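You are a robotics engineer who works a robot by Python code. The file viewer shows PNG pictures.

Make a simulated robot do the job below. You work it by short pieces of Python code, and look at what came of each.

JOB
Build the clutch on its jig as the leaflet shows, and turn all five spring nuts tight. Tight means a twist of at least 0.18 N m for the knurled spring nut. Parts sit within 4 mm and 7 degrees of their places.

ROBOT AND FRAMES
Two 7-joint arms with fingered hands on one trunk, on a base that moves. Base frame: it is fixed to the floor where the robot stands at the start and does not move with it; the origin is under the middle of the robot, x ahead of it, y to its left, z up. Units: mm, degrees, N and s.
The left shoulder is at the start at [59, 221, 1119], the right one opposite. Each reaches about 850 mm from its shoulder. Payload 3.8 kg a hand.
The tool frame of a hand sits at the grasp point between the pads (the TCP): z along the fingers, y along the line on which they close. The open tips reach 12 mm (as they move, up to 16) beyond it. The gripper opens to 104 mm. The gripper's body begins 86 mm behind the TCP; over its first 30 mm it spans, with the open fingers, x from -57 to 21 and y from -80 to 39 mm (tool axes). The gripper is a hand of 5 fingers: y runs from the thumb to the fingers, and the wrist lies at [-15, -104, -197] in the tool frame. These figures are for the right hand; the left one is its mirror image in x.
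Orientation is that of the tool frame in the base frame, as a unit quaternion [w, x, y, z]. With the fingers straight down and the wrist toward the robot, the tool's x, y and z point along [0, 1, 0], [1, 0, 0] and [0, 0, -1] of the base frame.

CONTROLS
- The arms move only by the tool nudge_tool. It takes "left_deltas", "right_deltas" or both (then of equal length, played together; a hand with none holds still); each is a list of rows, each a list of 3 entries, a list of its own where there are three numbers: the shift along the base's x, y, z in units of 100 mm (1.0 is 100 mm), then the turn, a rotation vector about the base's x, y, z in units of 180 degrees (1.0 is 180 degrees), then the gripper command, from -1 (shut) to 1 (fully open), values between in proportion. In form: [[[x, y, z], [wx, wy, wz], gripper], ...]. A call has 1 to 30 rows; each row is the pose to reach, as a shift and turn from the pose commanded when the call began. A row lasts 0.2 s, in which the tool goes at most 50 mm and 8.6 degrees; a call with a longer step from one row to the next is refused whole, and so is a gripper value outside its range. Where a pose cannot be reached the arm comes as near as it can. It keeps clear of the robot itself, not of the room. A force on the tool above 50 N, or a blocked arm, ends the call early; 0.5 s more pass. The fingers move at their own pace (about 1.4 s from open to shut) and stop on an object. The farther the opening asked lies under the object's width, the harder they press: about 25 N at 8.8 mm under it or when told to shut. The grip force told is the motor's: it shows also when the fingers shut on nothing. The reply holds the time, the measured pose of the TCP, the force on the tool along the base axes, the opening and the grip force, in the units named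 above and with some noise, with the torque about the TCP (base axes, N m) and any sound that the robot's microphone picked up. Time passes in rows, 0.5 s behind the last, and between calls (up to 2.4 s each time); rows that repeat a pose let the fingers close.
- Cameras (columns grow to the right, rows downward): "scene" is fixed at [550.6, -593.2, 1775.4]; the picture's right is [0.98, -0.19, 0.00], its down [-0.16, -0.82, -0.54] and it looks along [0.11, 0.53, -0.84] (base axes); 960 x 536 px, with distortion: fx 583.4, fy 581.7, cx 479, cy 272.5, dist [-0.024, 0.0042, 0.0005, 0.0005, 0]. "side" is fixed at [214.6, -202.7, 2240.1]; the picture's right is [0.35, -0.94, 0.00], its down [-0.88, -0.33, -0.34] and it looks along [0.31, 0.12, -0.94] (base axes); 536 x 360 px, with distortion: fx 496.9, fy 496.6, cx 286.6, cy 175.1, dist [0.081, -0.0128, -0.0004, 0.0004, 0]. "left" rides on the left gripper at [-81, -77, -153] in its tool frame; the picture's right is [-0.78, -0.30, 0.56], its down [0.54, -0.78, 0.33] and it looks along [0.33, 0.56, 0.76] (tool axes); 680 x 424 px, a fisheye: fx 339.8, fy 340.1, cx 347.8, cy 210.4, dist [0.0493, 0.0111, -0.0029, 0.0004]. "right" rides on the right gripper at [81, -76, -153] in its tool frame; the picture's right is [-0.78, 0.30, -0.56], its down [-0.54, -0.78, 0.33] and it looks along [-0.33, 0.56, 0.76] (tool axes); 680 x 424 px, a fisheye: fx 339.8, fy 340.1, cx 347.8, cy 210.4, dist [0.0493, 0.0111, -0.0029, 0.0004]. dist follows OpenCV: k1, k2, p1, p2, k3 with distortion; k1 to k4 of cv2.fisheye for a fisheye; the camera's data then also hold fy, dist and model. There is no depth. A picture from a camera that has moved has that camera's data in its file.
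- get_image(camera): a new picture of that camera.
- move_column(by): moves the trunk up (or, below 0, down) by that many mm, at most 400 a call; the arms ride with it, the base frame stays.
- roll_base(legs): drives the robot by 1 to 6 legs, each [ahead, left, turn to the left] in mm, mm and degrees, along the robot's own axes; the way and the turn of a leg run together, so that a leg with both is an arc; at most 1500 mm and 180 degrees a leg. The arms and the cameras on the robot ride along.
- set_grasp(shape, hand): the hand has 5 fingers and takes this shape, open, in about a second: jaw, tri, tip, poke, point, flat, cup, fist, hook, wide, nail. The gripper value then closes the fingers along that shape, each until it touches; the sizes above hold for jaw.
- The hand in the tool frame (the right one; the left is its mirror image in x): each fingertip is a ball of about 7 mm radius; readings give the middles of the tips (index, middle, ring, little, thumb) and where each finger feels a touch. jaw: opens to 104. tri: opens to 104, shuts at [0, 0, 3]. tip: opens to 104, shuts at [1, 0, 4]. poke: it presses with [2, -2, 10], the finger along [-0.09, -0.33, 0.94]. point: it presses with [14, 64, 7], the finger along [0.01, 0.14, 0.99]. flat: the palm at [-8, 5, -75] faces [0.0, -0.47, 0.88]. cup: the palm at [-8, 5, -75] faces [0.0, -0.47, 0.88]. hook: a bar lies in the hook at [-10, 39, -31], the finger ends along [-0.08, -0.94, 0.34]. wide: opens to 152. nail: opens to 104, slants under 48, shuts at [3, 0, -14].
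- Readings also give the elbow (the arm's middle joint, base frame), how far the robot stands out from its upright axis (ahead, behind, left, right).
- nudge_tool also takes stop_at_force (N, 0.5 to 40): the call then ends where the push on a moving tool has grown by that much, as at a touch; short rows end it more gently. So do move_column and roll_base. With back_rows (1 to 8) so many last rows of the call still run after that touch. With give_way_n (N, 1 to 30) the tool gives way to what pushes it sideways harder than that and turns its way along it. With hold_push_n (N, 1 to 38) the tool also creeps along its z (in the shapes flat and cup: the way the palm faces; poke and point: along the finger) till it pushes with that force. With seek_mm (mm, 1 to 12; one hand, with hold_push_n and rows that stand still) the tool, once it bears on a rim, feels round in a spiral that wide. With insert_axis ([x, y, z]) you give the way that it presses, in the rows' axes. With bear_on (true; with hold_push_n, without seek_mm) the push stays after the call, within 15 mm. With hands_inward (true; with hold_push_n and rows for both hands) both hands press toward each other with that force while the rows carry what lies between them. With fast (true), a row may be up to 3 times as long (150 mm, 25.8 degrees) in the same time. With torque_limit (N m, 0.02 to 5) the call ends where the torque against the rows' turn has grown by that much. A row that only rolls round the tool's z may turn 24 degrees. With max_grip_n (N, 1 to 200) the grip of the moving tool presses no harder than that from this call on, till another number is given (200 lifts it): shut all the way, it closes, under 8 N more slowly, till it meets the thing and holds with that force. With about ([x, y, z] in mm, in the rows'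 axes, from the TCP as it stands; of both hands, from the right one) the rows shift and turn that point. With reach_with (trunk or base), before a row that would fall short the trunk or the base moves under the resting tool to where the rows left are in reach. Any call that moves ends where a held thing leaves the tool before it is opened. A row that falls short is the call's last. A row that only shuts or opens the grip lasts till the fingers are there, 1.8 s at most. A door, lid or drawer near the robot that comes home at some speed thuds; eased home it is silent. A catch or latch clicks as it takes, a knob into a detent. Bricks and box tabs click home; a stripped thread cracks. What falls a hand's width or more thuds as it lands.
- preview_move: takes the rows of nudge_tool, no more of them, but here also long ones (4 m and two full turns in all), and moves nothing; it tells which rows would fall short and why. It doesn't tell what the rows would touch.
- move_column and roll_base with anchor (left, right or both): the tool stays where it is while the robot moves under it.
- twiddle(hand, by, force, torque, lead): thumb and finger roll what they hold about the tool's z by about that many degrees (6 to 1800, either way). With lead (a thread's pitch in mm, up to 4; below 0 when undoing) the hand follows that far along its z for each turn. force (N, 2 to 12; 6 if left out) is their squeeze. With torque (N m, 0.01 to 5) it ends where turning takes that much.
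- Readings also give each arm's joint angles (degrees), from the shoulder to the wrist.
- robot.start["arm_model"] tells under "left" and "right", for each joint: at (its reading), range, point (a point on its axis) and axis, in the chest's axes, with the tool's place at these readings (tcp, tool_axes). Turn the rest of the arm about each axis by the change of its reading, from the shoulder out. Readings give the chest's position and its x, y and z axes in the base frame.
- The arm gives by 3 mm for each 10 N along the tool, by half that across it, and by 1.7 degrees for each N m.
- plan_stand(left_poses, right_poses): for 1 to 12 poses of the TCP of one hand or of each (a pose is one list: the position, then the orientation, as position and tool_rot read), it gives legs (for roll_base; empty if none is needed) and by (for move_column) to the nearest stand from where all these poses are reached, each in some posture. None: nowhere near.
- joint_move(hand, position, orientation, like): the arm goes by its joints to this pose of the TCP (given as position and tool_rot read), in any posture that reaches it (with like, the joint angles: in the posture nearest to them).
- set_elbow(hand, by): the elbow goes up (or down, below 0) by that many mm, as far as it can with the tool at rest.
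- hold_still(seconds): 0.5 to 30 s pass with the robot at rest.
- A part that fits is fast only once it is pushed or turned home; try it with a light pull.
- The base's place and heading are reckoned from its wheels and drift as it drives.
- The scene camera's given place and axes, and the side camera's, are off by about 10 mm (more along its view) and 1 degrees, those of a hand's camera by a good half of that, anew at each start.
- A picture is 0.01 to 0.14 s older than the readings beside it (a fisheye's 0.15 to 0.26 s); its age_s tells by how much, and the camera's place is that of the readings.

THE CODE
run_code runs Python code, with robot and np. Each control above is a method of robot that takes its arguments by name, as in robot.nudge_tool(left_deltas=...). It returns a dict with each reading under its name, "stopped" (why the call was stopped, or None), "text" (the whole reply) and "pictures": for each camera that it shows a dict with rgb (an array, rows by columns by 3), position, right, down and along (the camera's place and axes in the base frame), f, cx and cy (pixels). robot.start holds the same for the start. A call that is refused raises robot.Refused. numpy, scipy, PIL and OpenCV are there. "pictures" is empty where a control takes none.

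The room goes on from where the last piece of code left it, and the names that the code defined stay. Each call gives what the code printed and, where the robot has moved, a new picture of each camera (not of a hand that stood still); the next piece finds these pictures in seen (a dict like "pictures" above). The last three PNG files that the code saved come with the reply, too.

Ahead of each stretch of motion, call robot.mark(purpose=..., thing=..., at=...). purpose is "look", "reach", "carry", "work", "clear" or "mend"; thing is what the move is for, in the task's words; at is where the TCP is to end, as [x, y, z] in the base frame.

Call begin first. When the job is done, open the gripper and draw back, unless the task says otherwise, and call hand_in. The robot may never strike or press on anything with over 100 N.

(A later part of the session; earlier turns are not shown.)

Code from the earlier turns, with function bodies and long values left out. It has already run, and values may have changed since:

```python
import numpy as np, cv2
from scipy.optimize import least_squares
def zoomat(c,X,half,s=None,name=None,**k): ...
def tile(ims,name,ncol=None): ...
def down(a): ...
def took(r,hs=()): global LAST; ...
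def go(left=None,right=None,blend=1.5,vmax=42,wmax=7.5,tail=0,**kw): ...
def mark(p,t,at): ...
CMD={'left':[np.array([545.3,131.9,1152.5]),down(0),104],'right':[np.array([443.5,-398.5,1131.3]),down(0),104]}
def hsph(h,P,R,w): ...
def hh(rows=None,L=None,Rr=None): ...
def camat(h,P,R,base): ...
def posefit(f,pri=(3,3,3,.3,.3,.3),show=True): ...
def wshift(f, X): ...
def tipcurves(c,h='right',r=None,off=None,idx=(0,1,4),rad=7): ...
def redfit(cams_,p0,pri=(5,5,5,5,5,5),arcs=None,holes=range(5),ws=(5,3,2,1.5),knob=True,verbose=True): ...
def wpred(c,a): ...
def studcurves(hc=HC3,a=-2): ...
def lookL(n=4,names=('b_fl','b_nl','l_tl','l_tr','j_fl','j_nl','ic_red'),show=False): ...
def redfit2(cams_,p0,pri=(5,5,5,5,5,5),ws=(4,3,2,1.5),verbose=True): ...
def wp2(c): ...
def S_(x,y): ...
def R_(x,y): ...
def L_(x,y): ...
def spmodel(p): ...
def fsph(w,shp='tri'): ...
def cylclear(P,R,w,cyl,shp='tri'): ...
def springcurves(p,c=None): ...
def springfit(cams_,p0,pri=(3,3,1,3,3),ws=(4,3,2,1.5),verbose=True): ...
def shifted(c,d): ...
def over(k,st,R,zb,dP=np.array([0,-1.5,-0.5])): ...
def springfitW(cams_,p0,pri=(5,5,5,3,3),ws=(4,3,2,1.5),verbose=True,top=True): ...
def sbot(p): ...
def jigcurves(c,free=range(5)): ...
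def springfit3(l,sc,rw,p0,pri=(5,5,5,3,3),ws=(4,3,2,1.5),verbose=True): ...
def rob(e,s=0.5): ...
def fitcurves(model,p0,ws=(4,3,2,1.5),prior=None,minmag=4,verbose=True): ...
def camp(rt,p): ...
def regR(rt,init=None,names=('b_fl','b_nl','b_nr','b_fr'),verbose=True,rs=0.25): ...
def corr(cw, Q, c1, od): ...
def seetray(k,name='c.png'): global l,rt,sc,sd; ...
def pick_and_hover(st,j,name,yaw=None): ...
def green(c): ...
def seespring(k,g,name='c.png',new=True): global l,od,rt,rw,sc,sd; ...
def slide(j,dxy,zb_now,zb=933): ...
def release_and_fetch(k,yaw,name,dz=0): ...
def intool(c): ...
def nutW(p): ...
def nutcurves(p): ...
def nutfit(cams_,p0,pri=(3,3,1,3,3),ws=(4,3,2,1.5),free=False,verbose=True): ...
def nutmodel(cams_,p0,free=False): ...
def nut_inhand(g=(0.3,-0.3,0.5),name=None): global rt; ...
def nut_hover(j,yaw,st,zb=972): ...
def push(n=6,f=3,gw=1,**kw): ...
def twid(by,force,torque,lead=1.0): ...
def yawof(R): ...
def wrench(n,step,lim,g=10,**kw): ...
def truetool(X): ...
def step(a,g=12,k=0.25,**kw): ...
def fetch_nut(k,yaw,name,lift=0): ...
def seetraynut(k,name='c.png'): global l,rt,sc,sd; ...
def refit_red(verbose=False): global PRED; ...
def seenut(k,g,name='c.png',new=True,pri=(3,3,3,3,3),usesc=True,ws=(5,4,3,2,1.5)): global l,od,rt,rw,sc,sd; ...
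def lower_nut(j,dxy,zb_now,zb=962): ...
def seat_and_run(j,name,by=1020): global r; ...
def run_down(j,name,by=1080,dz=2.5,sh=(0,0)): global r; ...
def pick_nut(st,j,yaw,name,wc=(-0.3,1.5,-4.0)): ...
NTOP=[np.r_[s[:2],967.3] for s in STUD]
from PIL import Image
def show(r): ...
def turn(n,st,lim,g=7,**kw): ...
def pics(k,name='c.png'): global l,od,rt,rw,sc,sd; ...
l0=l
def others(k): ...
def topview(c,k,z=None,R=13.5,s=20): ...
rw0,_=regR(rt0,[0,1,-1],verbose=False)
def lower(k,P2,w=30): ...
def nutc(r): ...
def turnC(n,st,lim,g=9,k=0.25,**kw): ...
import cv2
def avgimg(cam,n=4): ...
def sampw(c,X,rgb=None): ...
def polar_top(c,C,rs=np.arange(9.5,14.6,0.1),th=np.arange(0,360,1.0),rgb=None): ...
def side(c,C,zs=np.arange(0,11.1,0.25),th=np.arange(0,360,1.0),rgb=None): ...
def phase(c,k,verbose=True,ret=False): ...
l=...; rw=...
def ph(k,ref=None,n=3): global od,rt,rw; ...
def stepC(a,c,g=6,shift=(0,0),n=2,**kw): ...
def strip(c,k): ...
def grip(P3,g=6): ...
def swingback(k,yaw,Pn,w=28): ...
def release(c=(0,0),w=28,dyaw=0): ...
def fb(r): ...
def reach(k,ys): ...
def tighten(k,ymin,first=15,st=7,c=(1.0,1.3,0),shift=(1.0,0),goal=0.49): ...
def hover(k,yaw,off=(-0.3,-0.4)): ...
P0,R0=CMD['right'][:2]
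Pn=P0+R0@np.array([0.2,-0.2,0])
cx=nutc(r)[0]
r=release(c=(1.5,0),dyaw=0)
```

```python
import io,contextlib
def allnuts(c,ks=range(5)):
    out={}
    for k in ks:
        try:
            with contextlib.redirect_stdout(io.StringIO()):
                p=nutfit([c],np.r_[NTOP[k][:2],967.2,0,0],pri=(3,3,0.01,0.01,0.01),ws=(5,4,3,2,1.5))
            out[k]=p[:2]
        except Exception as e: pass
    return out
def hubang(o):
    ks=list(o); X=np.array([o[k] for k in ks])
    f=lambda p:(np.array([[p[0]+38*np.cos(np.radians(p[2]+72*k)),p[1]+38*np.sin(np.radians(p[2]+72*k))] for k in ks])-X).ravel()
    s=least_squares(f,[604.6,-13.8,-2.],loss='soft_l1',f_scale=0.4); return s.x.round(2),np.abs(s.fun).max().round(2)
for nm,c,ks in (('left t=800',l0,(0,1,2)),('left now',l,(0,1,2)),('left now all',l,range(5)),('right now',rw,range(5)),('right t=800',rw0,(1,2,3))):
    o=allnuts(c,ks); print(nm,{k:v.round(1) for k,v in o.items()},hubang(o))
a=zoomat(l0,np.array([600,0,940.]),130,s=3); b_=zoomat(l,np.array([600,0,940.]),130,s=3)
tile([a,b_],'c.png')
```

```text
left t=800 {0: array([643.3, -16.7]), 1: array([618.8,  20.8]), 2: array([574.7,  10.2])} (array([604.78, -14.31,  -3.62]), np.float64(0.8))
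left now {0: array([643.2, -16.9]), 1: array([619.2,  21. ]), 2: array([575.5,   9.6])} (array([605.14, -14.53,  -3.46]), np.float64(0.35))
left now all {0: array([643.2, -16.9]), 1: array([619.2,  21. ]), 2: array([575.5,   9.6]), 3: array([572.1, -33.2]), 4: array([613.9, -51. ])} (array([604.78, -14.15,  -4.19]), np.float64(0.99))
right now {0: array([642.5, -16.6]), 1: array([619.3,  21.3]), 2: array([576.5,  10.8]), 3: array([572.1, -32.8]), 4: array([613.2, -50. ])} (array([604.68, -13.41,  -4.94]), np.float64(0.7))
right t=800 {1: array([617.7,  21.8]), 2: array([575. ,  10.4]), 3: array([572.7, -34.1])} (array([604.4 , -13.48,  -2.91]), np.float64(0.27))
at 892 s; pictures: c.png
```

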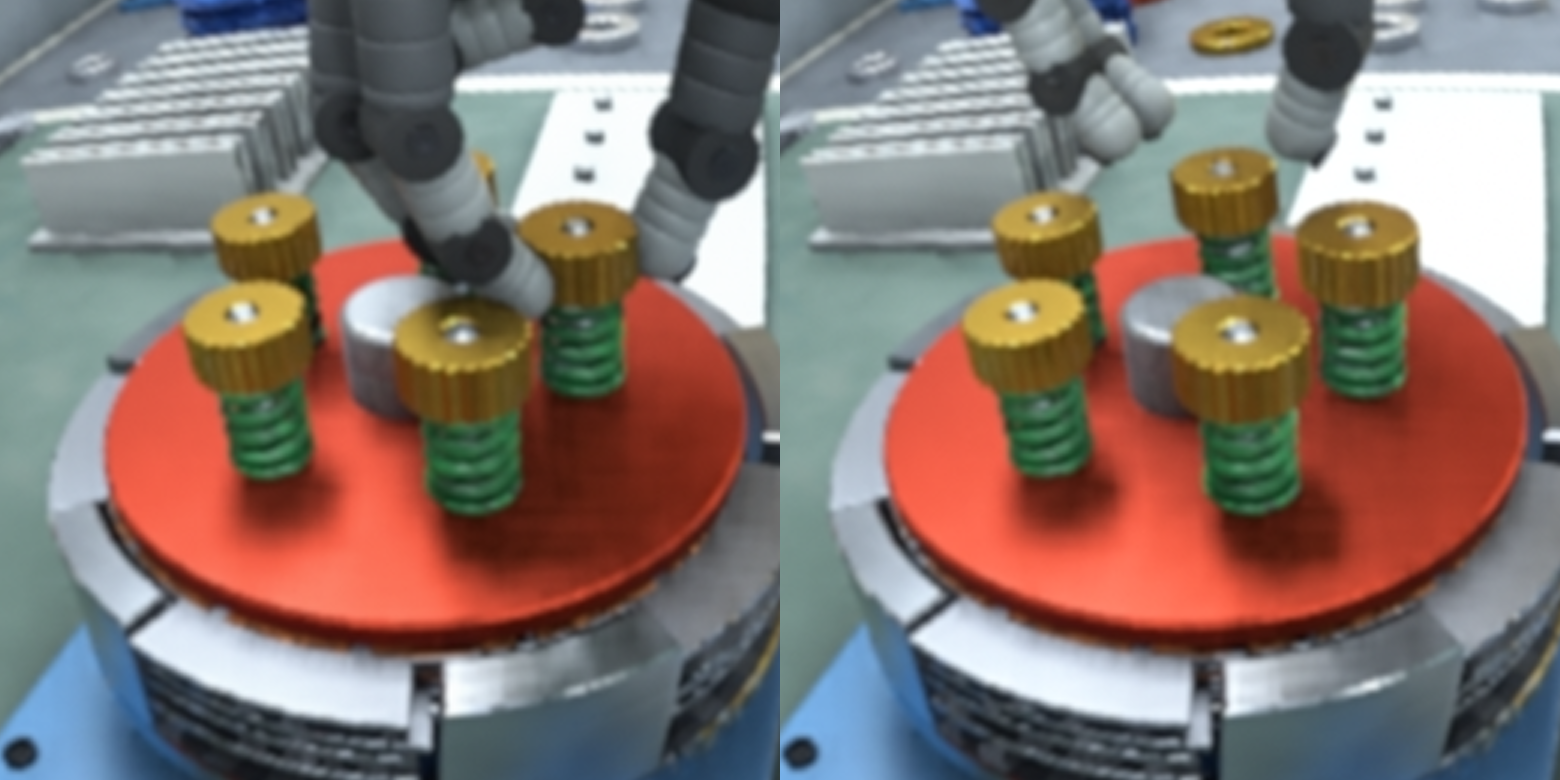

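```python
P0,R0=CMD['right'][:2]; Pn=P0+R0@np.array([-2.0,-0.7,0]); Pn[2]=970.0
pw,b=lower(4,Pn); phase(rw,4); print(CMD['right'][0])
```

```text
t=893.7 stop=None
 right: P=[613.3 -52.3 968.4] dP=[ 0.02  1.06 -1.6 ] dR=[ 0.08  0.08 -0.25] F=[0.3, 0.2, -0.5] M=[0.04, -0.01, -0.03] w=30.0 gf=0.1 q=[142, 30, -125, 114, 80, -57, 83] el=[361, -347, 1273]
  right joints allow a turn about the tool's z of: [140.0, -200.0]
yaw 2.8 M [0.04, -0.01, -0.03] Ftool [0.2 0.3 0.5] gf 0.1 w 30.0 
 tips [[8.6, 21.7, 4.6], [-8.5, 22.1, 3.7], [0.6, -21.8, 2.8]] 
 touch [] 
 stop None []
fit [613.72 -49.93 967.25  -0.95  -1.52] n 77 med 0.2 inl 0.77
top [613.72 -49.93 967.25] bottom [614.01 -50.11 956.25] offset [-1.06  0.22] tilt [-0.95 -1.52] top-CMD [ 0.44  3.44 -2.75] true in tool [ 3.    1.41 -1.69] red [605.28 -13.88]
nut 4 tooth angle 9.0 (mod 15) q 0.16 centre 614.5 -50.9
[613.28 -53.36 970.  ]
at 894 s; pictures: scene, right, side, c.png
```

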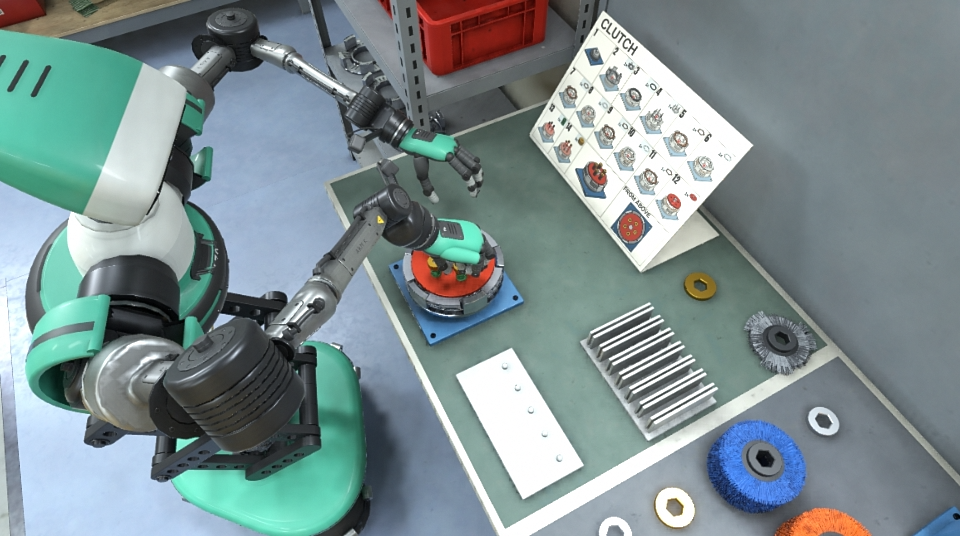

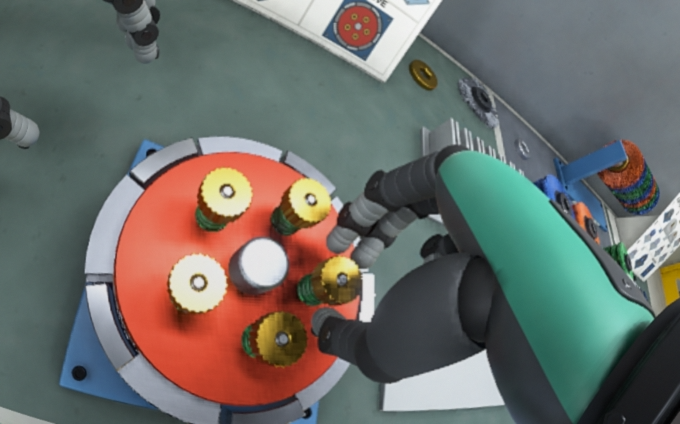

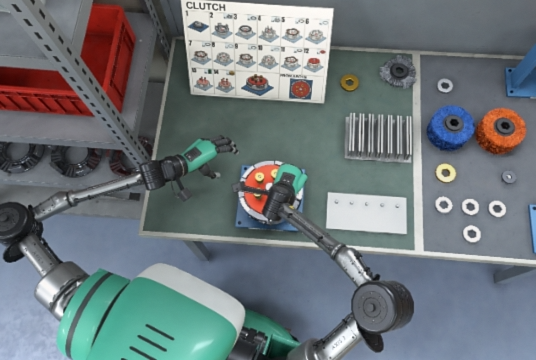

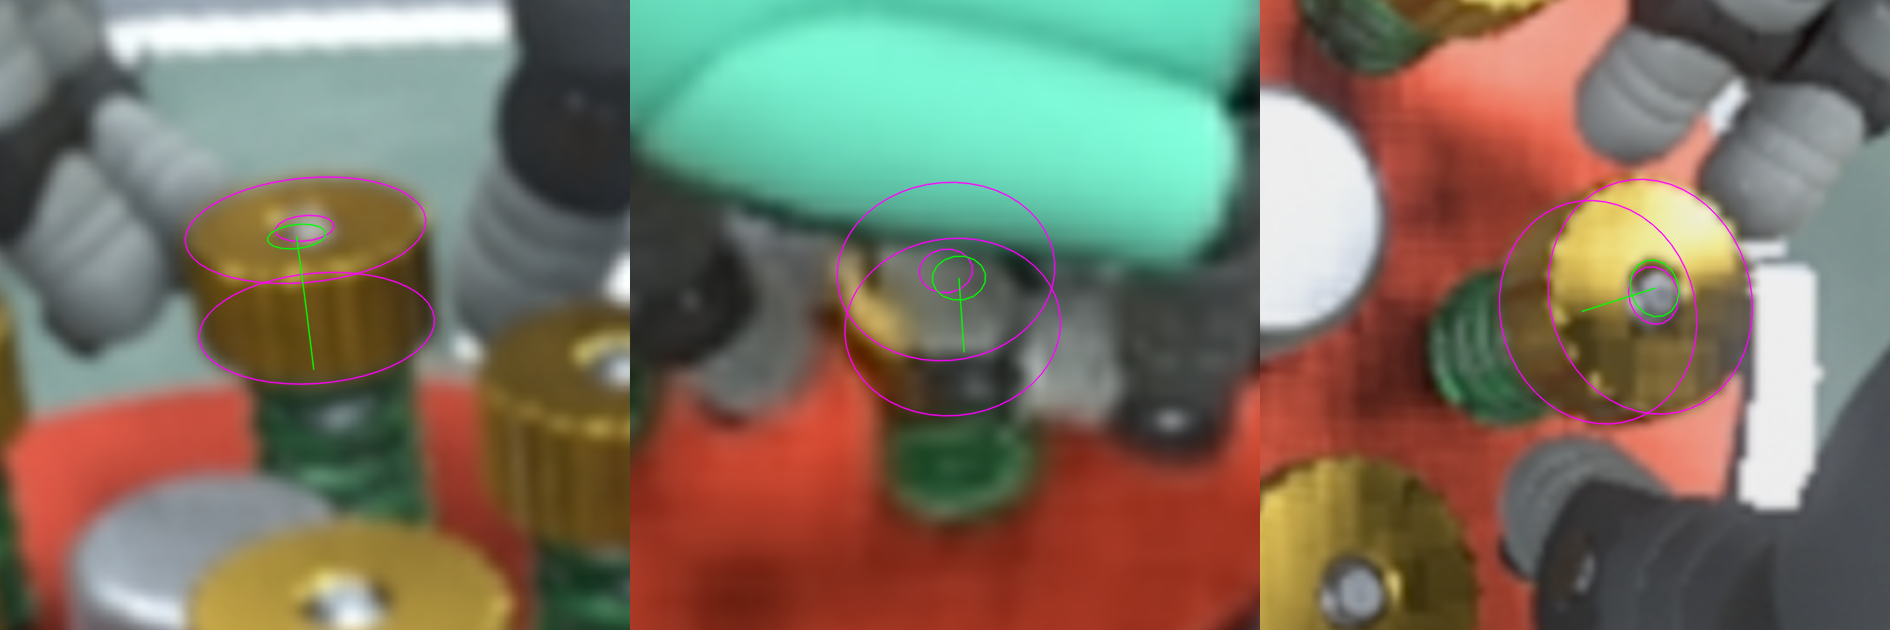

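```python
cl=[hh(Rr=[np.r_[NTOP[4][:2],968],down(y),18])[0] for y in (-40,-55,-65)]; print(cl)
P0,R0=CMD['right'][:2]; Pn=P0+R0@np.array([0.9,0.2,0]); Pn[2]=970.2
r=grip(Pn)
cx=nutc(r)[0]
if -1<cx<3.5 and min(cl)>30: r=tighten(4,-62,first=18,shift=(float(np.clip(1.6-cx,0,2)),0))
pics(4); phase(rw,4); print(r['right_joint angles'])
```

```text
[97, 94, 95]
yaw 2.9 M [-0.02, 0.01, 0.03] Ftool [-0.4 -2.7  0.3] gf 24.9 w 18.7 
 tips [[9.4, 17.4, 3.0], [-9.5, 14.9, 2.6], [0.0, -15.8, 2.8]] 
 touch [[6.8, 13.5, 3.1], [-7.5, 11.1, 3.1], [0.4, -10.7, 2.7]] 
 stop None []
 nut in tool [1.3 2.  0. ] P [612.9, -52.2, 968.4] meanF tool [-0.3 -2.1  0.2]
yaw -15.0 M [0.01, 0.02, 0.13] Ftool [ 2.  -2.1 -0.2] gf 24.9 w 18.0 
 tips [[9.9, 15.8, 3.2], [-9.5, 14.9, 2.6], [-3.5, -16.9, 1.7]] 
 touch [[7.5, 11.9, 3.6], [-8.0, 11.2, 3.6], [-2.1, -11.0, 0.9]] 
 stop None []
 nut in tool [0.2 1.5 0. ] P [611.6, -51.6, 969.7]
   off -2.3 shift [0.4 0.1]
yaw -21.9 M [0.01, -0.01, 0.21] Ftool [ 1.  -3.7  0.6] gf 24.9 w 18.0 
 tips [[9.6, 15.6, 2.8], [-9.5, 14.9, 2.6], [-2.1, -16.2, 2.1]] 
 touch [[7.3, 12.9, 2.6], [-6.5, 10.1, 2.8], [-0.7, -11.1, 2.9]] 
 stop None []
 nut in tool [2.4 1.2 0. ] P [611.3, -51.6, 969.7]
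   off -3.1 shift [-0.7  0.3]
yaw -28.9 M [0.0, -0.02, 0.2] Ftool [-0.4 -2.   0. ] gf 25.0 w 18.0 
 tips [[9.6, 15.6, 2.8], [-9.5, 14.9, 2.6], [-2.1, -16.2, 2.1]] 
 touch [[6.9, 13.0, 2.2], [-6.1, 10.0, 3.8], [-1.0, -11.0, 1.6]] 
 stop None []
 nut in tool [2.8 1.1 0. ] P [611.1, -51.4, 969.7]
   off -3.8 shift [-0.7  0.1]
yaw -35.5 M [0.03, -0.02, 0.27] Ftool [-3.6 -2.2  0. ] gf 25.1 w 18.1 
 tips [[9.6, 15.6, 2.8], [-9.5, 14.9, 2.6], [-0.4, -16.7, 2.7]] 
 touch [[6.9, 13.2, 2.6], [-6.6, 10.8, 4.4], [-0.9, -10.5, 1.7]] 
 stop None []
 nut in tool [2.  1.7 0. ] P [611.1, -51.1, 969.7]
   off -2.9 shift [-0.7  0.1]
yaw -42.8 M [0.03, 0.02, 0.26] Ftool [-5.6 -0.7  0. ] gf 24.6 w 18.1 
 tips [[9.6, 15.6, 2.8], [-9.5, 14.9, 2.6], [-0.4, -16.7, 2.7]] 
 touch [[6.6, 12.7, 3.1], [-6.7, 11.3, 3.5], [-1.5, -11.3, 2.3]] 
 stop None []
 nut in tool [1.  1.2 0. ] P [611.5, -51.6, 969.3]
   off -2.5 shift [-0.1 -0.1]
torques [0.13, 0.21, 0.2, 0.27, 0.26]
nut 4 tooth angle 6.4 (mod 15) q 0.10 centre 611.6 -51.6
[141.2, 12.9, -124.1, 100.7, 93.8, -81.5, 119.9]
at 900 s; pictures: scene, right, side, c.png
```

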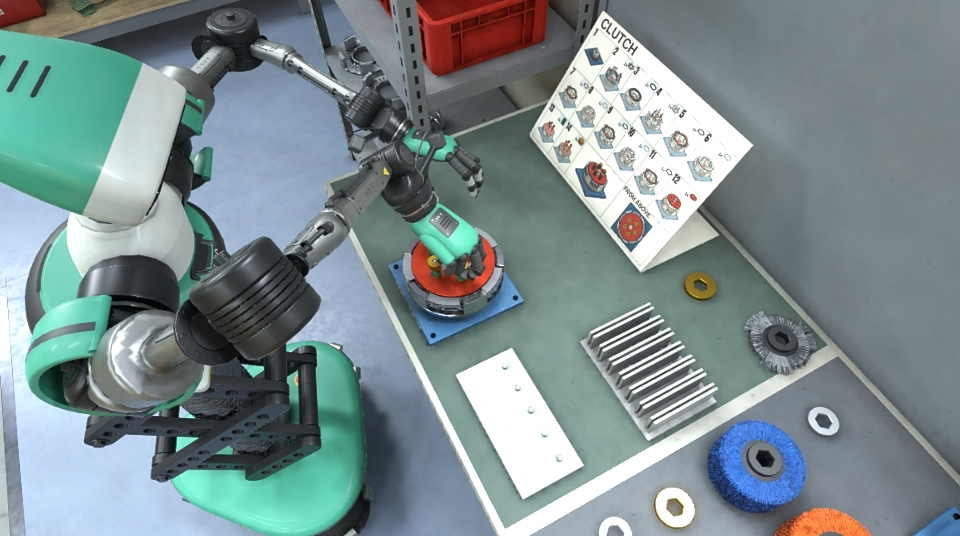

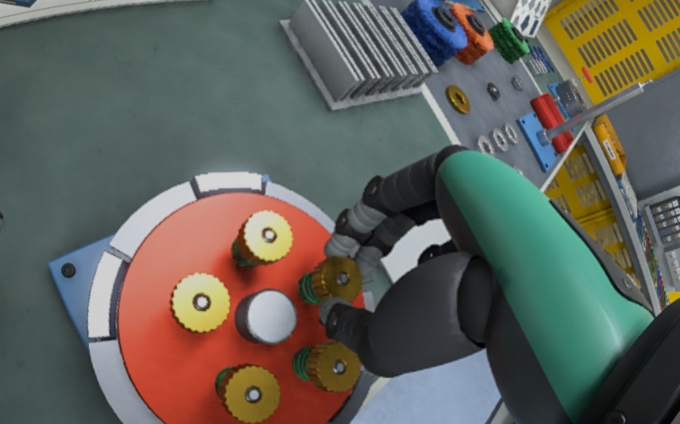

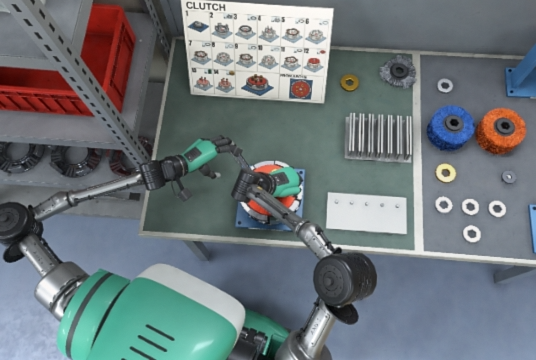

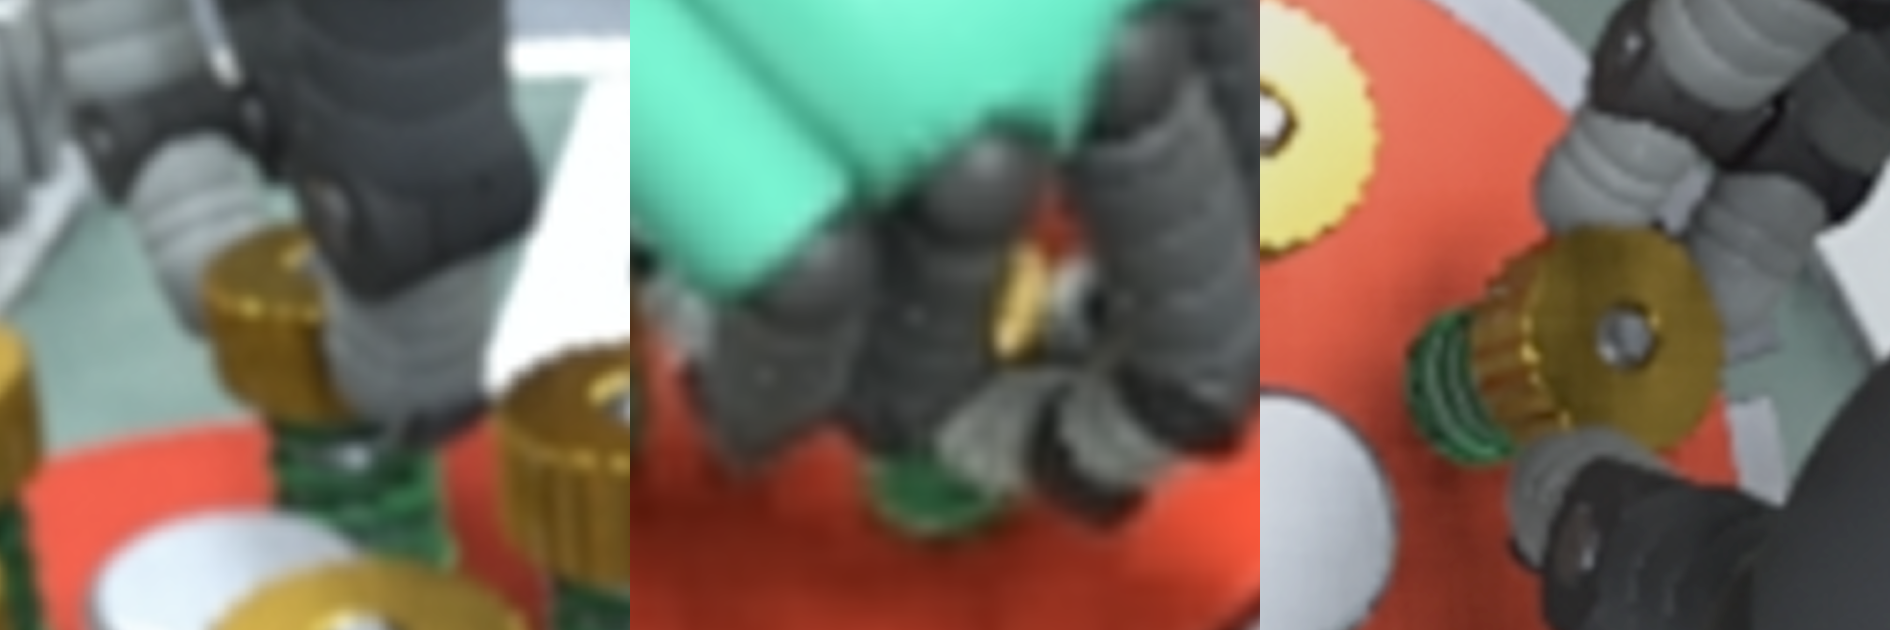

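```python
r=release(c=(-0.8,0),dyaw=0)
if np.linalg.norm(r['right_force'])<5:
    P0,R0=CMD['right'][:2]; Pe=np.array([480.,-215.,1080.])
    mark('clear','finished clutch',list(Pe))
    r=go(right=[(np.r_[P0[:2],992.0],R0,29,24),(np.r_[P0[:2]+[-15,-25],1035.0],down(-28),60,40),(Pe,down(15),104,45)],blend=1.5)
    show(r)
    l,sc,rt,sd=lookL()
    o=allnuts(l); print({k:v.round(1) for k,v in o.items()},hubang(o))
    o=allnuts(sc); print({k:v.round(1) for k,v in o.items()},hubang(o))
    tile([zoomat(l0,np.array([600,0,930.]),150,s=3),zoomat(l,np.array([600,0,930.]),150,s=3)],'c.png')
```

```text
yaw -43.3 M [0.01, 0.03, 0.03] Ftool [-0.2  0.3 -0.3] gf 0.0 w 29.2 
 tips [[8.8, 20.6, 4.1], [-8.6, 19.5, 2.9], [0.3, -20.9, 2.0]] 
 touch [] 
 stop None []
t=904.5 stop=None
 right: P=[ 479.1 -216.4 1080.6] dP=[-0.9 -1.4  0.6] dR=[ 0.43 -0.19 -0.3 ] F=[0.2, 0.2, -0.5] M=[-0.02, 0.01, 0.01] w=96.5 gf=0.1 q=[153, 82, -106, 137, 96, -81, 42] el=[202, -506, 1158]
  right joints allow a turn about the tool's z of: [150.0, -200.0]
yaw 14.7 M [-0.02, 0.01, 0.01] Ftool [0.1 0.2 0.5] gf 0.1 w 96.5 
 tips [[8.3, 54.7, 3.7], [-9.5, 59.3, 3.7], [-0.8, -60.4, 0.9]] 
 touch [] 
 stop None []
{0: array([643.3, -16.9]), 1: array([619.3,  21. ]), 2: array([575.5,   9.5]), 3: array([572.5, -33.8]), 4: array([614.3, -50.8])} (array([604.97, -14.17,  -3.96]), np.float64(0.69))
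{0: array([642.8, -15.6]), 1: array([618.6,  21.9]), 2: array([575.5,  11.1]), 3: array([572.6, -33.7]), 4: array([614.2, -50. ])} (array([604.73, -13.26,  -3.57]), np.float64(0.22))
at 905 s; pictures: scene, right, side, c.png
```

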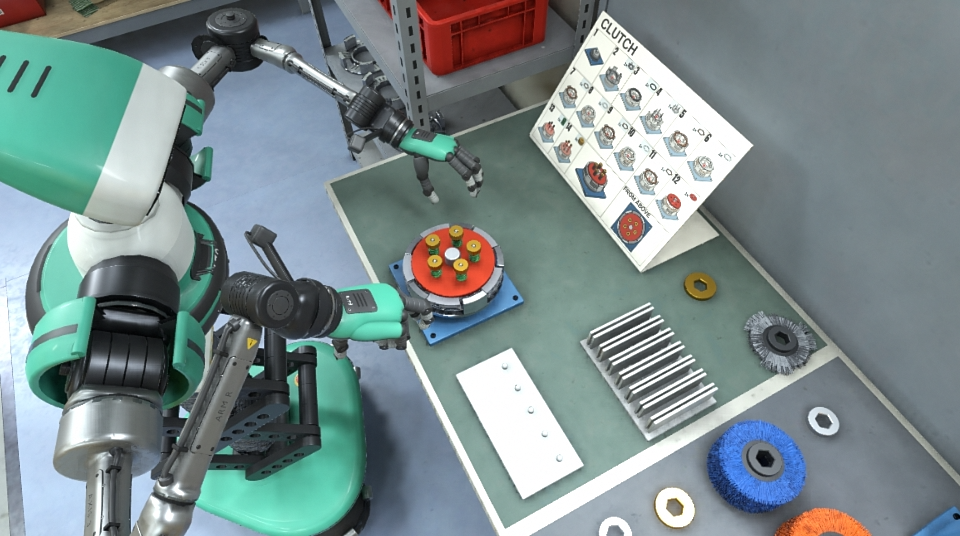

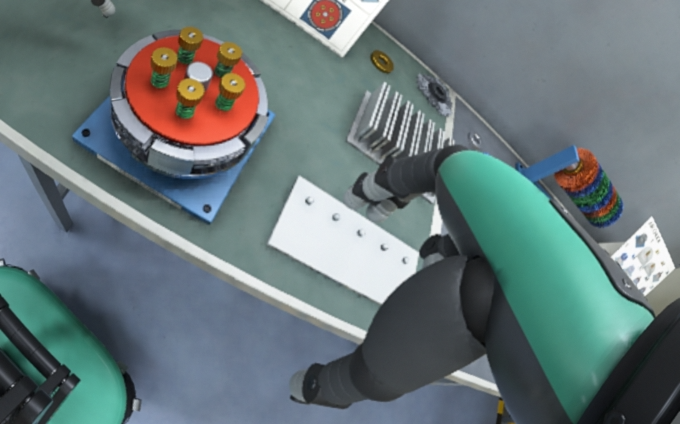

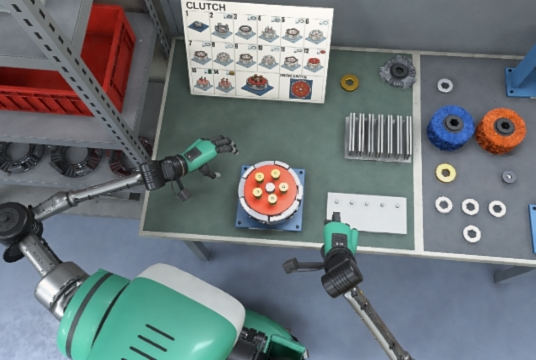

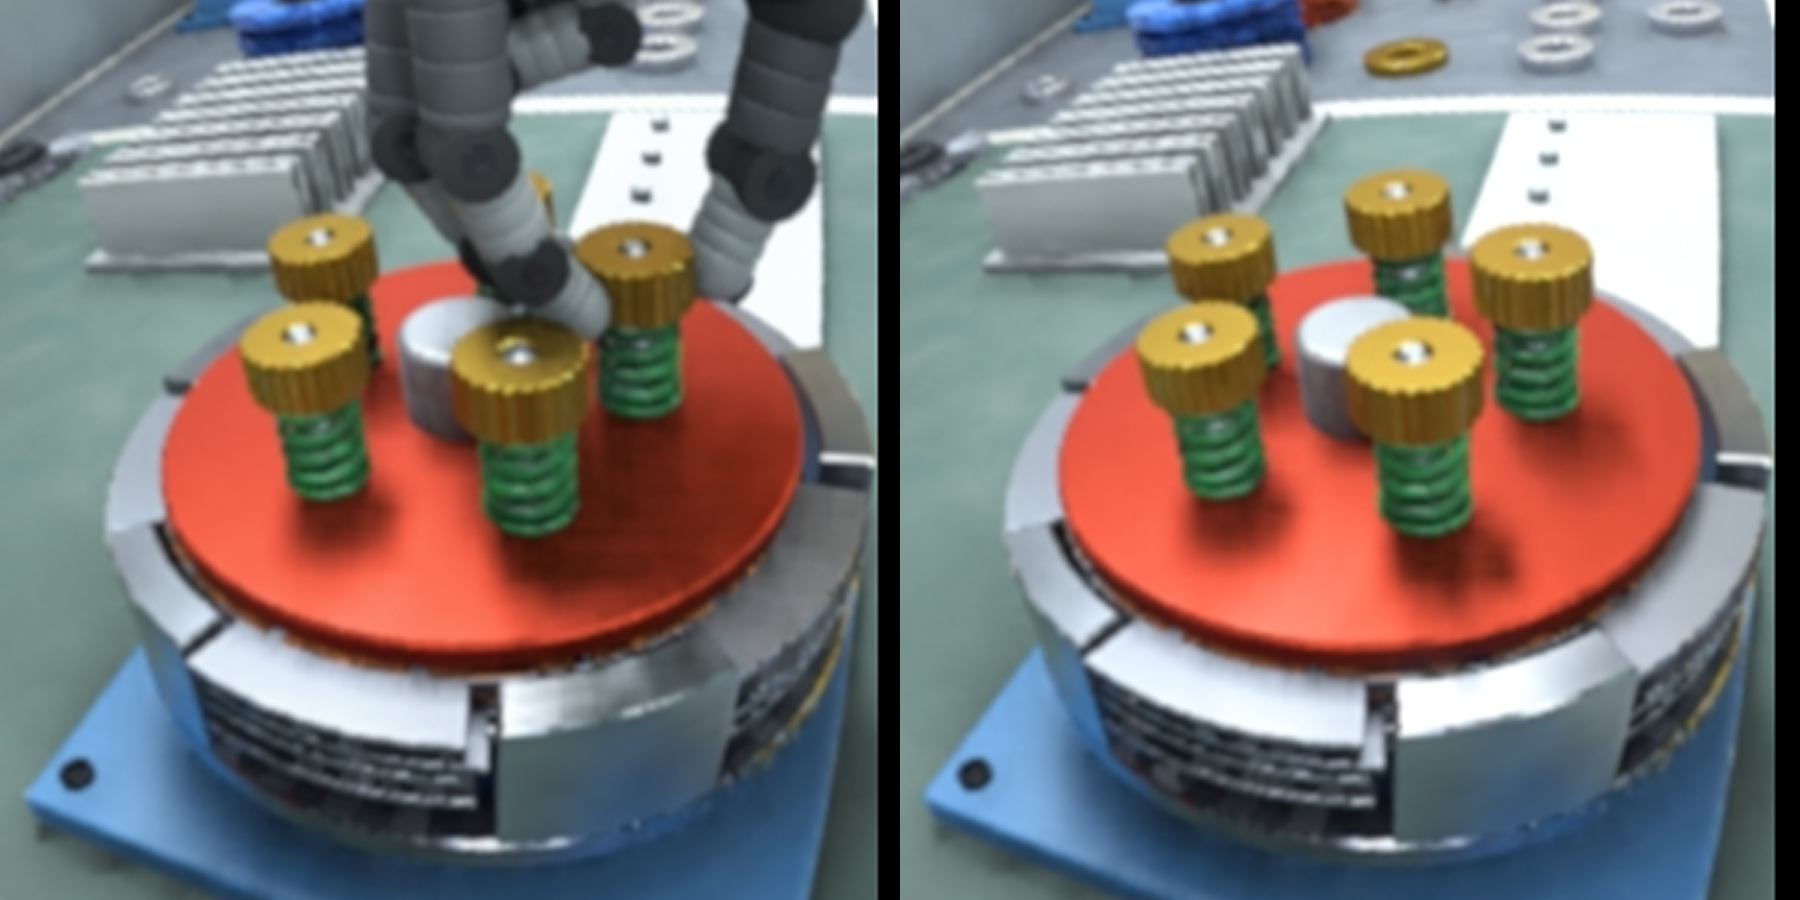

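```python
A=avgimg('scene',6).clip(0,255).astype(np.uint8); B=avgimg('left',6).clip(0,255).astype(np.uint8)
a=cv2.resize(A[190:262,596:668],None,fx=10,fy=10,interpolation=cv2.INTER_CUBIC)
b_=cv2.resize(B[110:182,284:356],None,fx=10,fy=10,interpolation=cv2.INTER_CUBIC)
sa=dict(sc); sa['rgb']=A
g=np.linspace(-120,120,720); U,V=np.meshgrid(g,g)
# view from above, robot at the bottom: up = +x, left = +y
def plan(z): return sampw(sa,np.stack([604.6-V,-13.8-U,np.full(U.shape,z)],-1)).clip(0,255).astype(np.uint8)
Image.fromarray(np.hstack([a,b_])).save('c.png'); Image.fromarray(np.hstack([plan(967.0),plan(931.0)])).save('t.png')
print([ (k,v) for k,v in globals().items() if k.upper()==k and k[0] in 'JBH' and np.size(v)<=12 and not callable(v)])
```

```text
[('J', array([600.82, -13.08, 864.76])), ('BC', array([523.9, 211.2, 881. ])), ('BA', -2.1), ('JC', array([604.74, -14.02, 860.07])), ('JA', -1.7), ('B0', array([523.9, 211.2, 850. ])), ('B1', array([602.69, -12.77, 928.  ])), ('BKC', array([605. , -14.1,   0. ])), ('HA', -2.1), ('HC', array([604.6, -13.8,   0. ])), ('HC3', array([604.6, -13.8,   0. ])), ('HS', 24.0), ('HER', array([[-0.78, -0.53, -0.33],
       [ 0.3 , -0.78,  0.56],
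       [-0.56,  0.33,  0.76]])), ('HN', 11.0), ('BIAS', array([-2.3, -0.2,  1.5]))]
at 905 s; pictures: c.png, t.png
```

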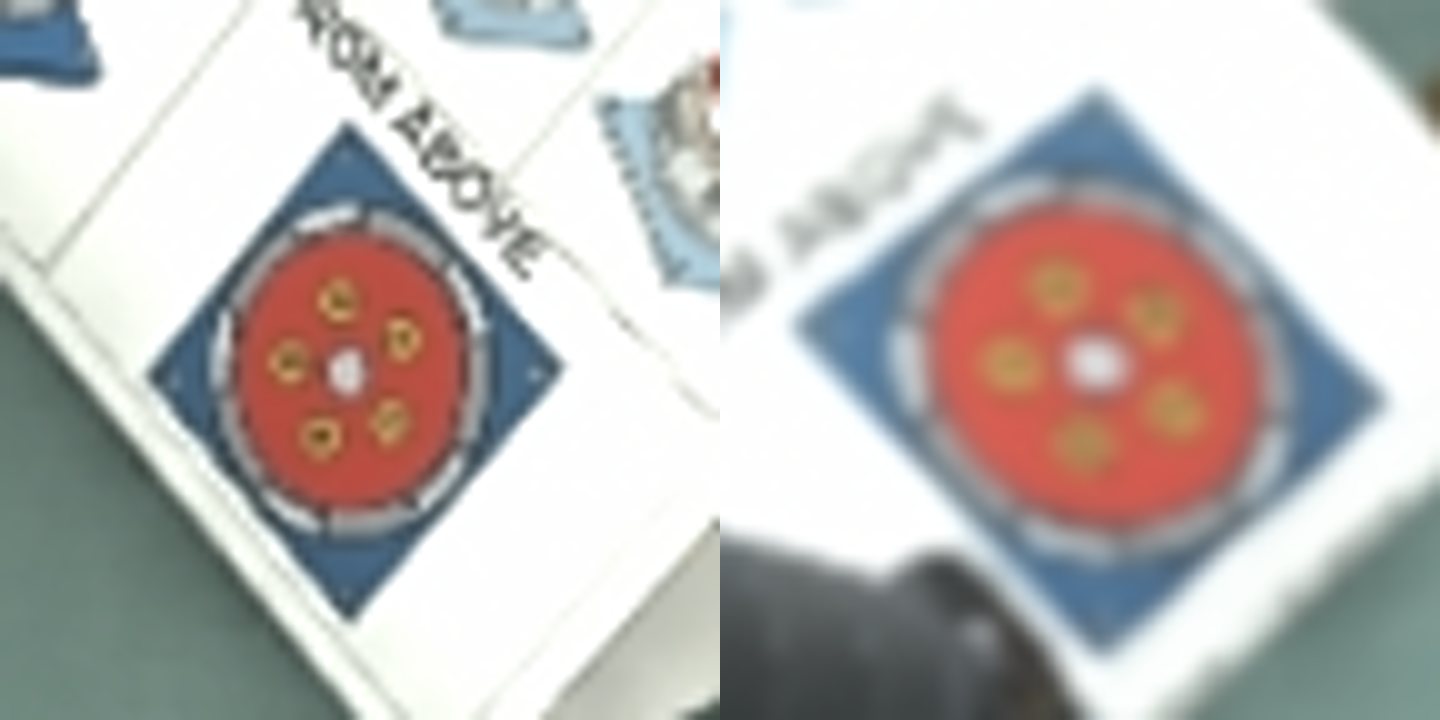

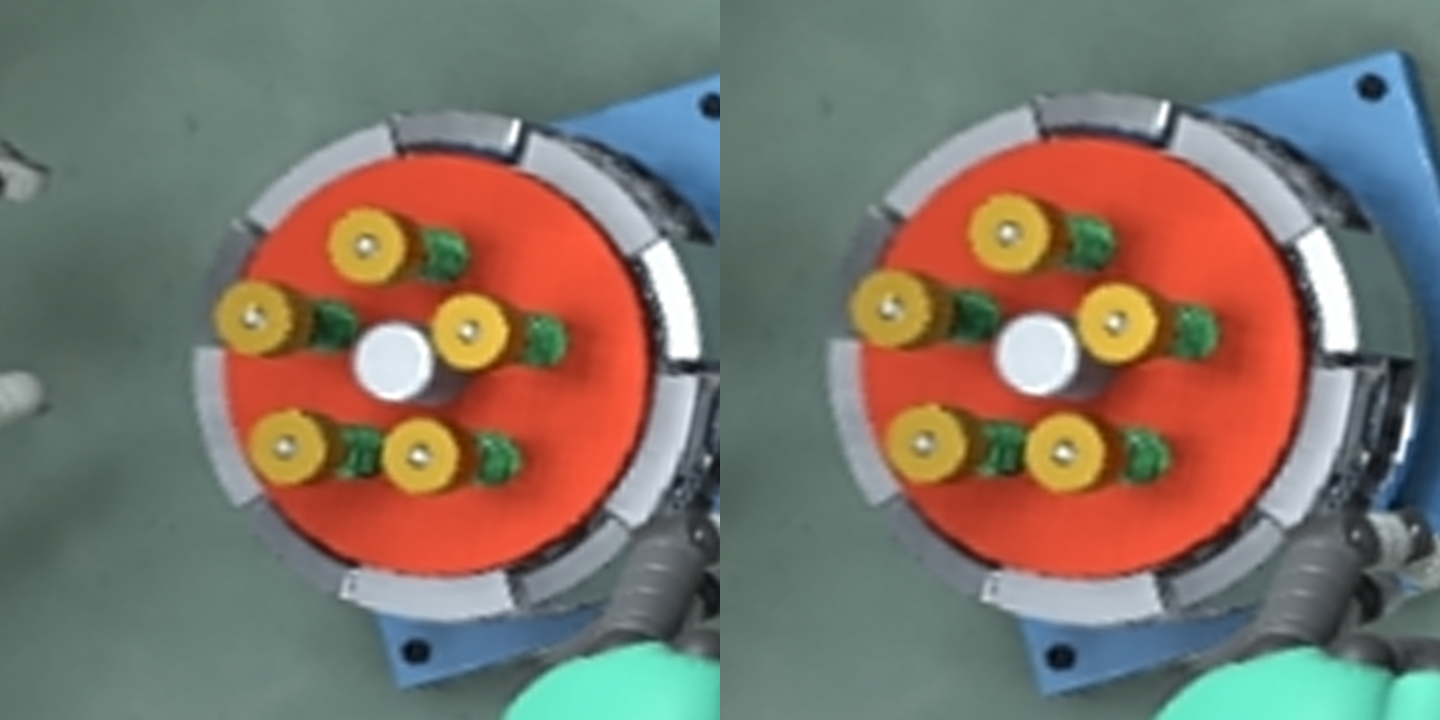

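```python
P0,R0=CMD['left'][:2]; Pe=np.array([505.,220.,1070.])
mark('clear','finished clutch',list(Pe))
r=go(left=[(P0+np.array([-25,25,45.]),R0,80,35),(Pe,R0,152,45)],blend=1.5,tail=2)
r=took(robot.hold_still(seconds=0.5)) if False else r
print(r['text'])
```

```text
t=907.1 stop=None
 left: P=[ 502.7  219.1 1066.2] dP=[-2.3 -0.9 -3.8] dR=[ 0.36 -0.35 -0.25] F=[-0.5, -0.1, -0.4] M=[-0.02, 0.02, 0.0] w=150.9 gf=0.1 q=[99, 108, -71, 141, 106, -38, 16] el=[92, 510, 1120]
  left_mean force: [-0.47, 0.37, -0.06]
  right_mean force: [-0.25, -0.37, -0.18]
  left joints allow a turn about the tool's z of: [200.0, -10.0]
clock: 907.1
left_position: [502.7, 219.1, 1066.2]
left_tool_rot: [0.255, 0.812, 0.525, -0.004]
left_force: [-0.5, -0.1, -0.4]
left_mean force: [-0.47, 0.37, -0.06]
left_moment: [-0.02, 0.02, 0.0]
left_width: 150.9
left_grasp_force: 0.1
left_shape: wide
left_fingertips: [[-6.3, 82.0, -13.2], [11.1, 83.0, -12.4], [27.9, 83.1, -15.8], [45.6, 74.5, -34.9], [0.5, -82.6, -14.5]]
left_joint angles: [99.4, 107.8, -70.6, 141.4, 106.1, -37.5, 16.3]
left_elbow: [91.7, 509.6, 1120.4]
right_position: [479.0, -216.3, 1080.3]
right_tool_rot: [-0.001, 0.612, 0.791, 0.003]
right_force: [-0.1, 0.0, 0.4]
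right_mean force: [-0.25, -0.37, -0.18]
right_moment: [0.0, 0.0, -0.04]
right_width: 103.5
right_grasp_force: 0.0
right_shape: tri
right_fingertips: [[8.8, 58.8, 2.7], [-9.5, 59.3, 3.7], [-25.3, -7.5, -55.7], [-37.0, -7.8, -62.5], [-0.8, -60.4, 0.9]]
right_joint angles: [152.6, 82.4, -106.5, 136.7, 96.2, -80.8, 42.0]
right_elbow: [199.8, -505.8, 1158.9]
left joints allow a turn about the tool's z of: [200.0, -10.0]
trunk travel left (down, up): [-192.0, 264.0]
robot x, y, heading: [91.3, -2.6, 0.2]
stands out: [503.0, 360.0, 578.0, 574.0]
chest position: [113.8, 0.0, 1117.6]
chest axes: [[0.9831, 0.0017, -0.183], [-0.0018, 1.0, 0.0], [0.183, 0.0003, 0.9831]]
at 907 s; pictures: scene, left, side
```

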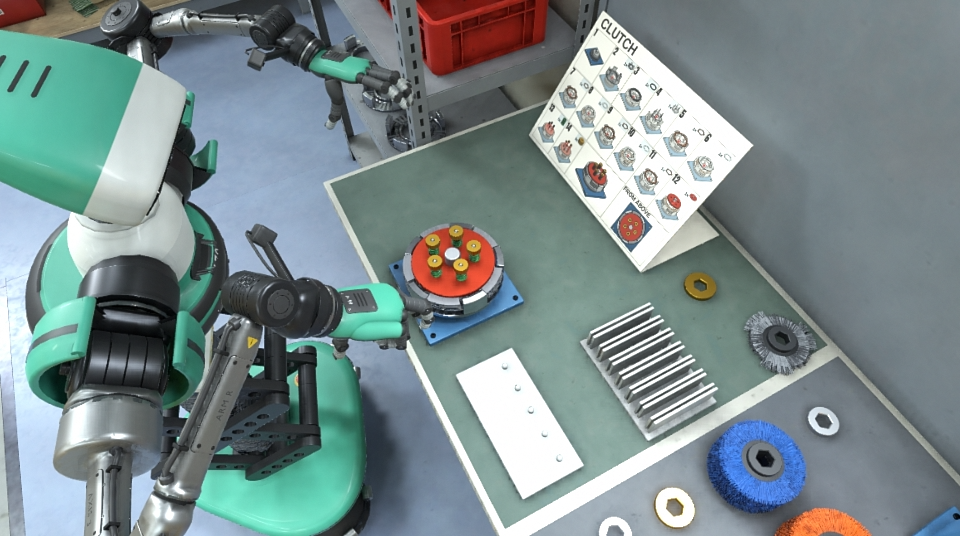

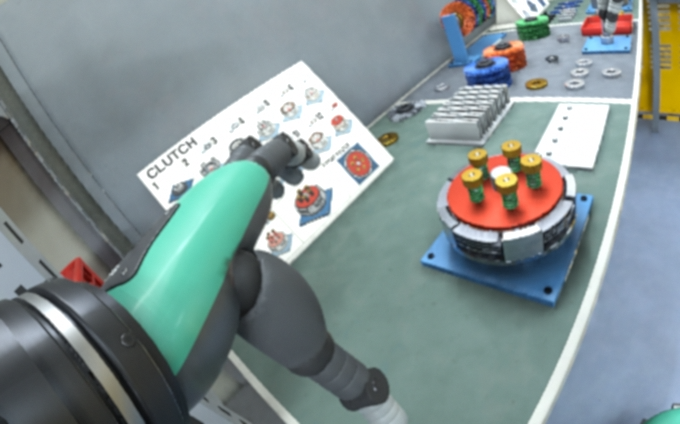

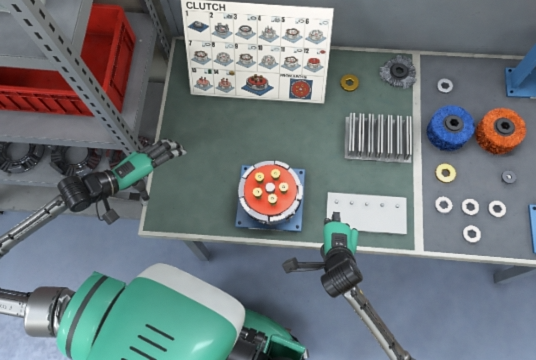

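Request:
hand_in()

```text
Handed in.
```

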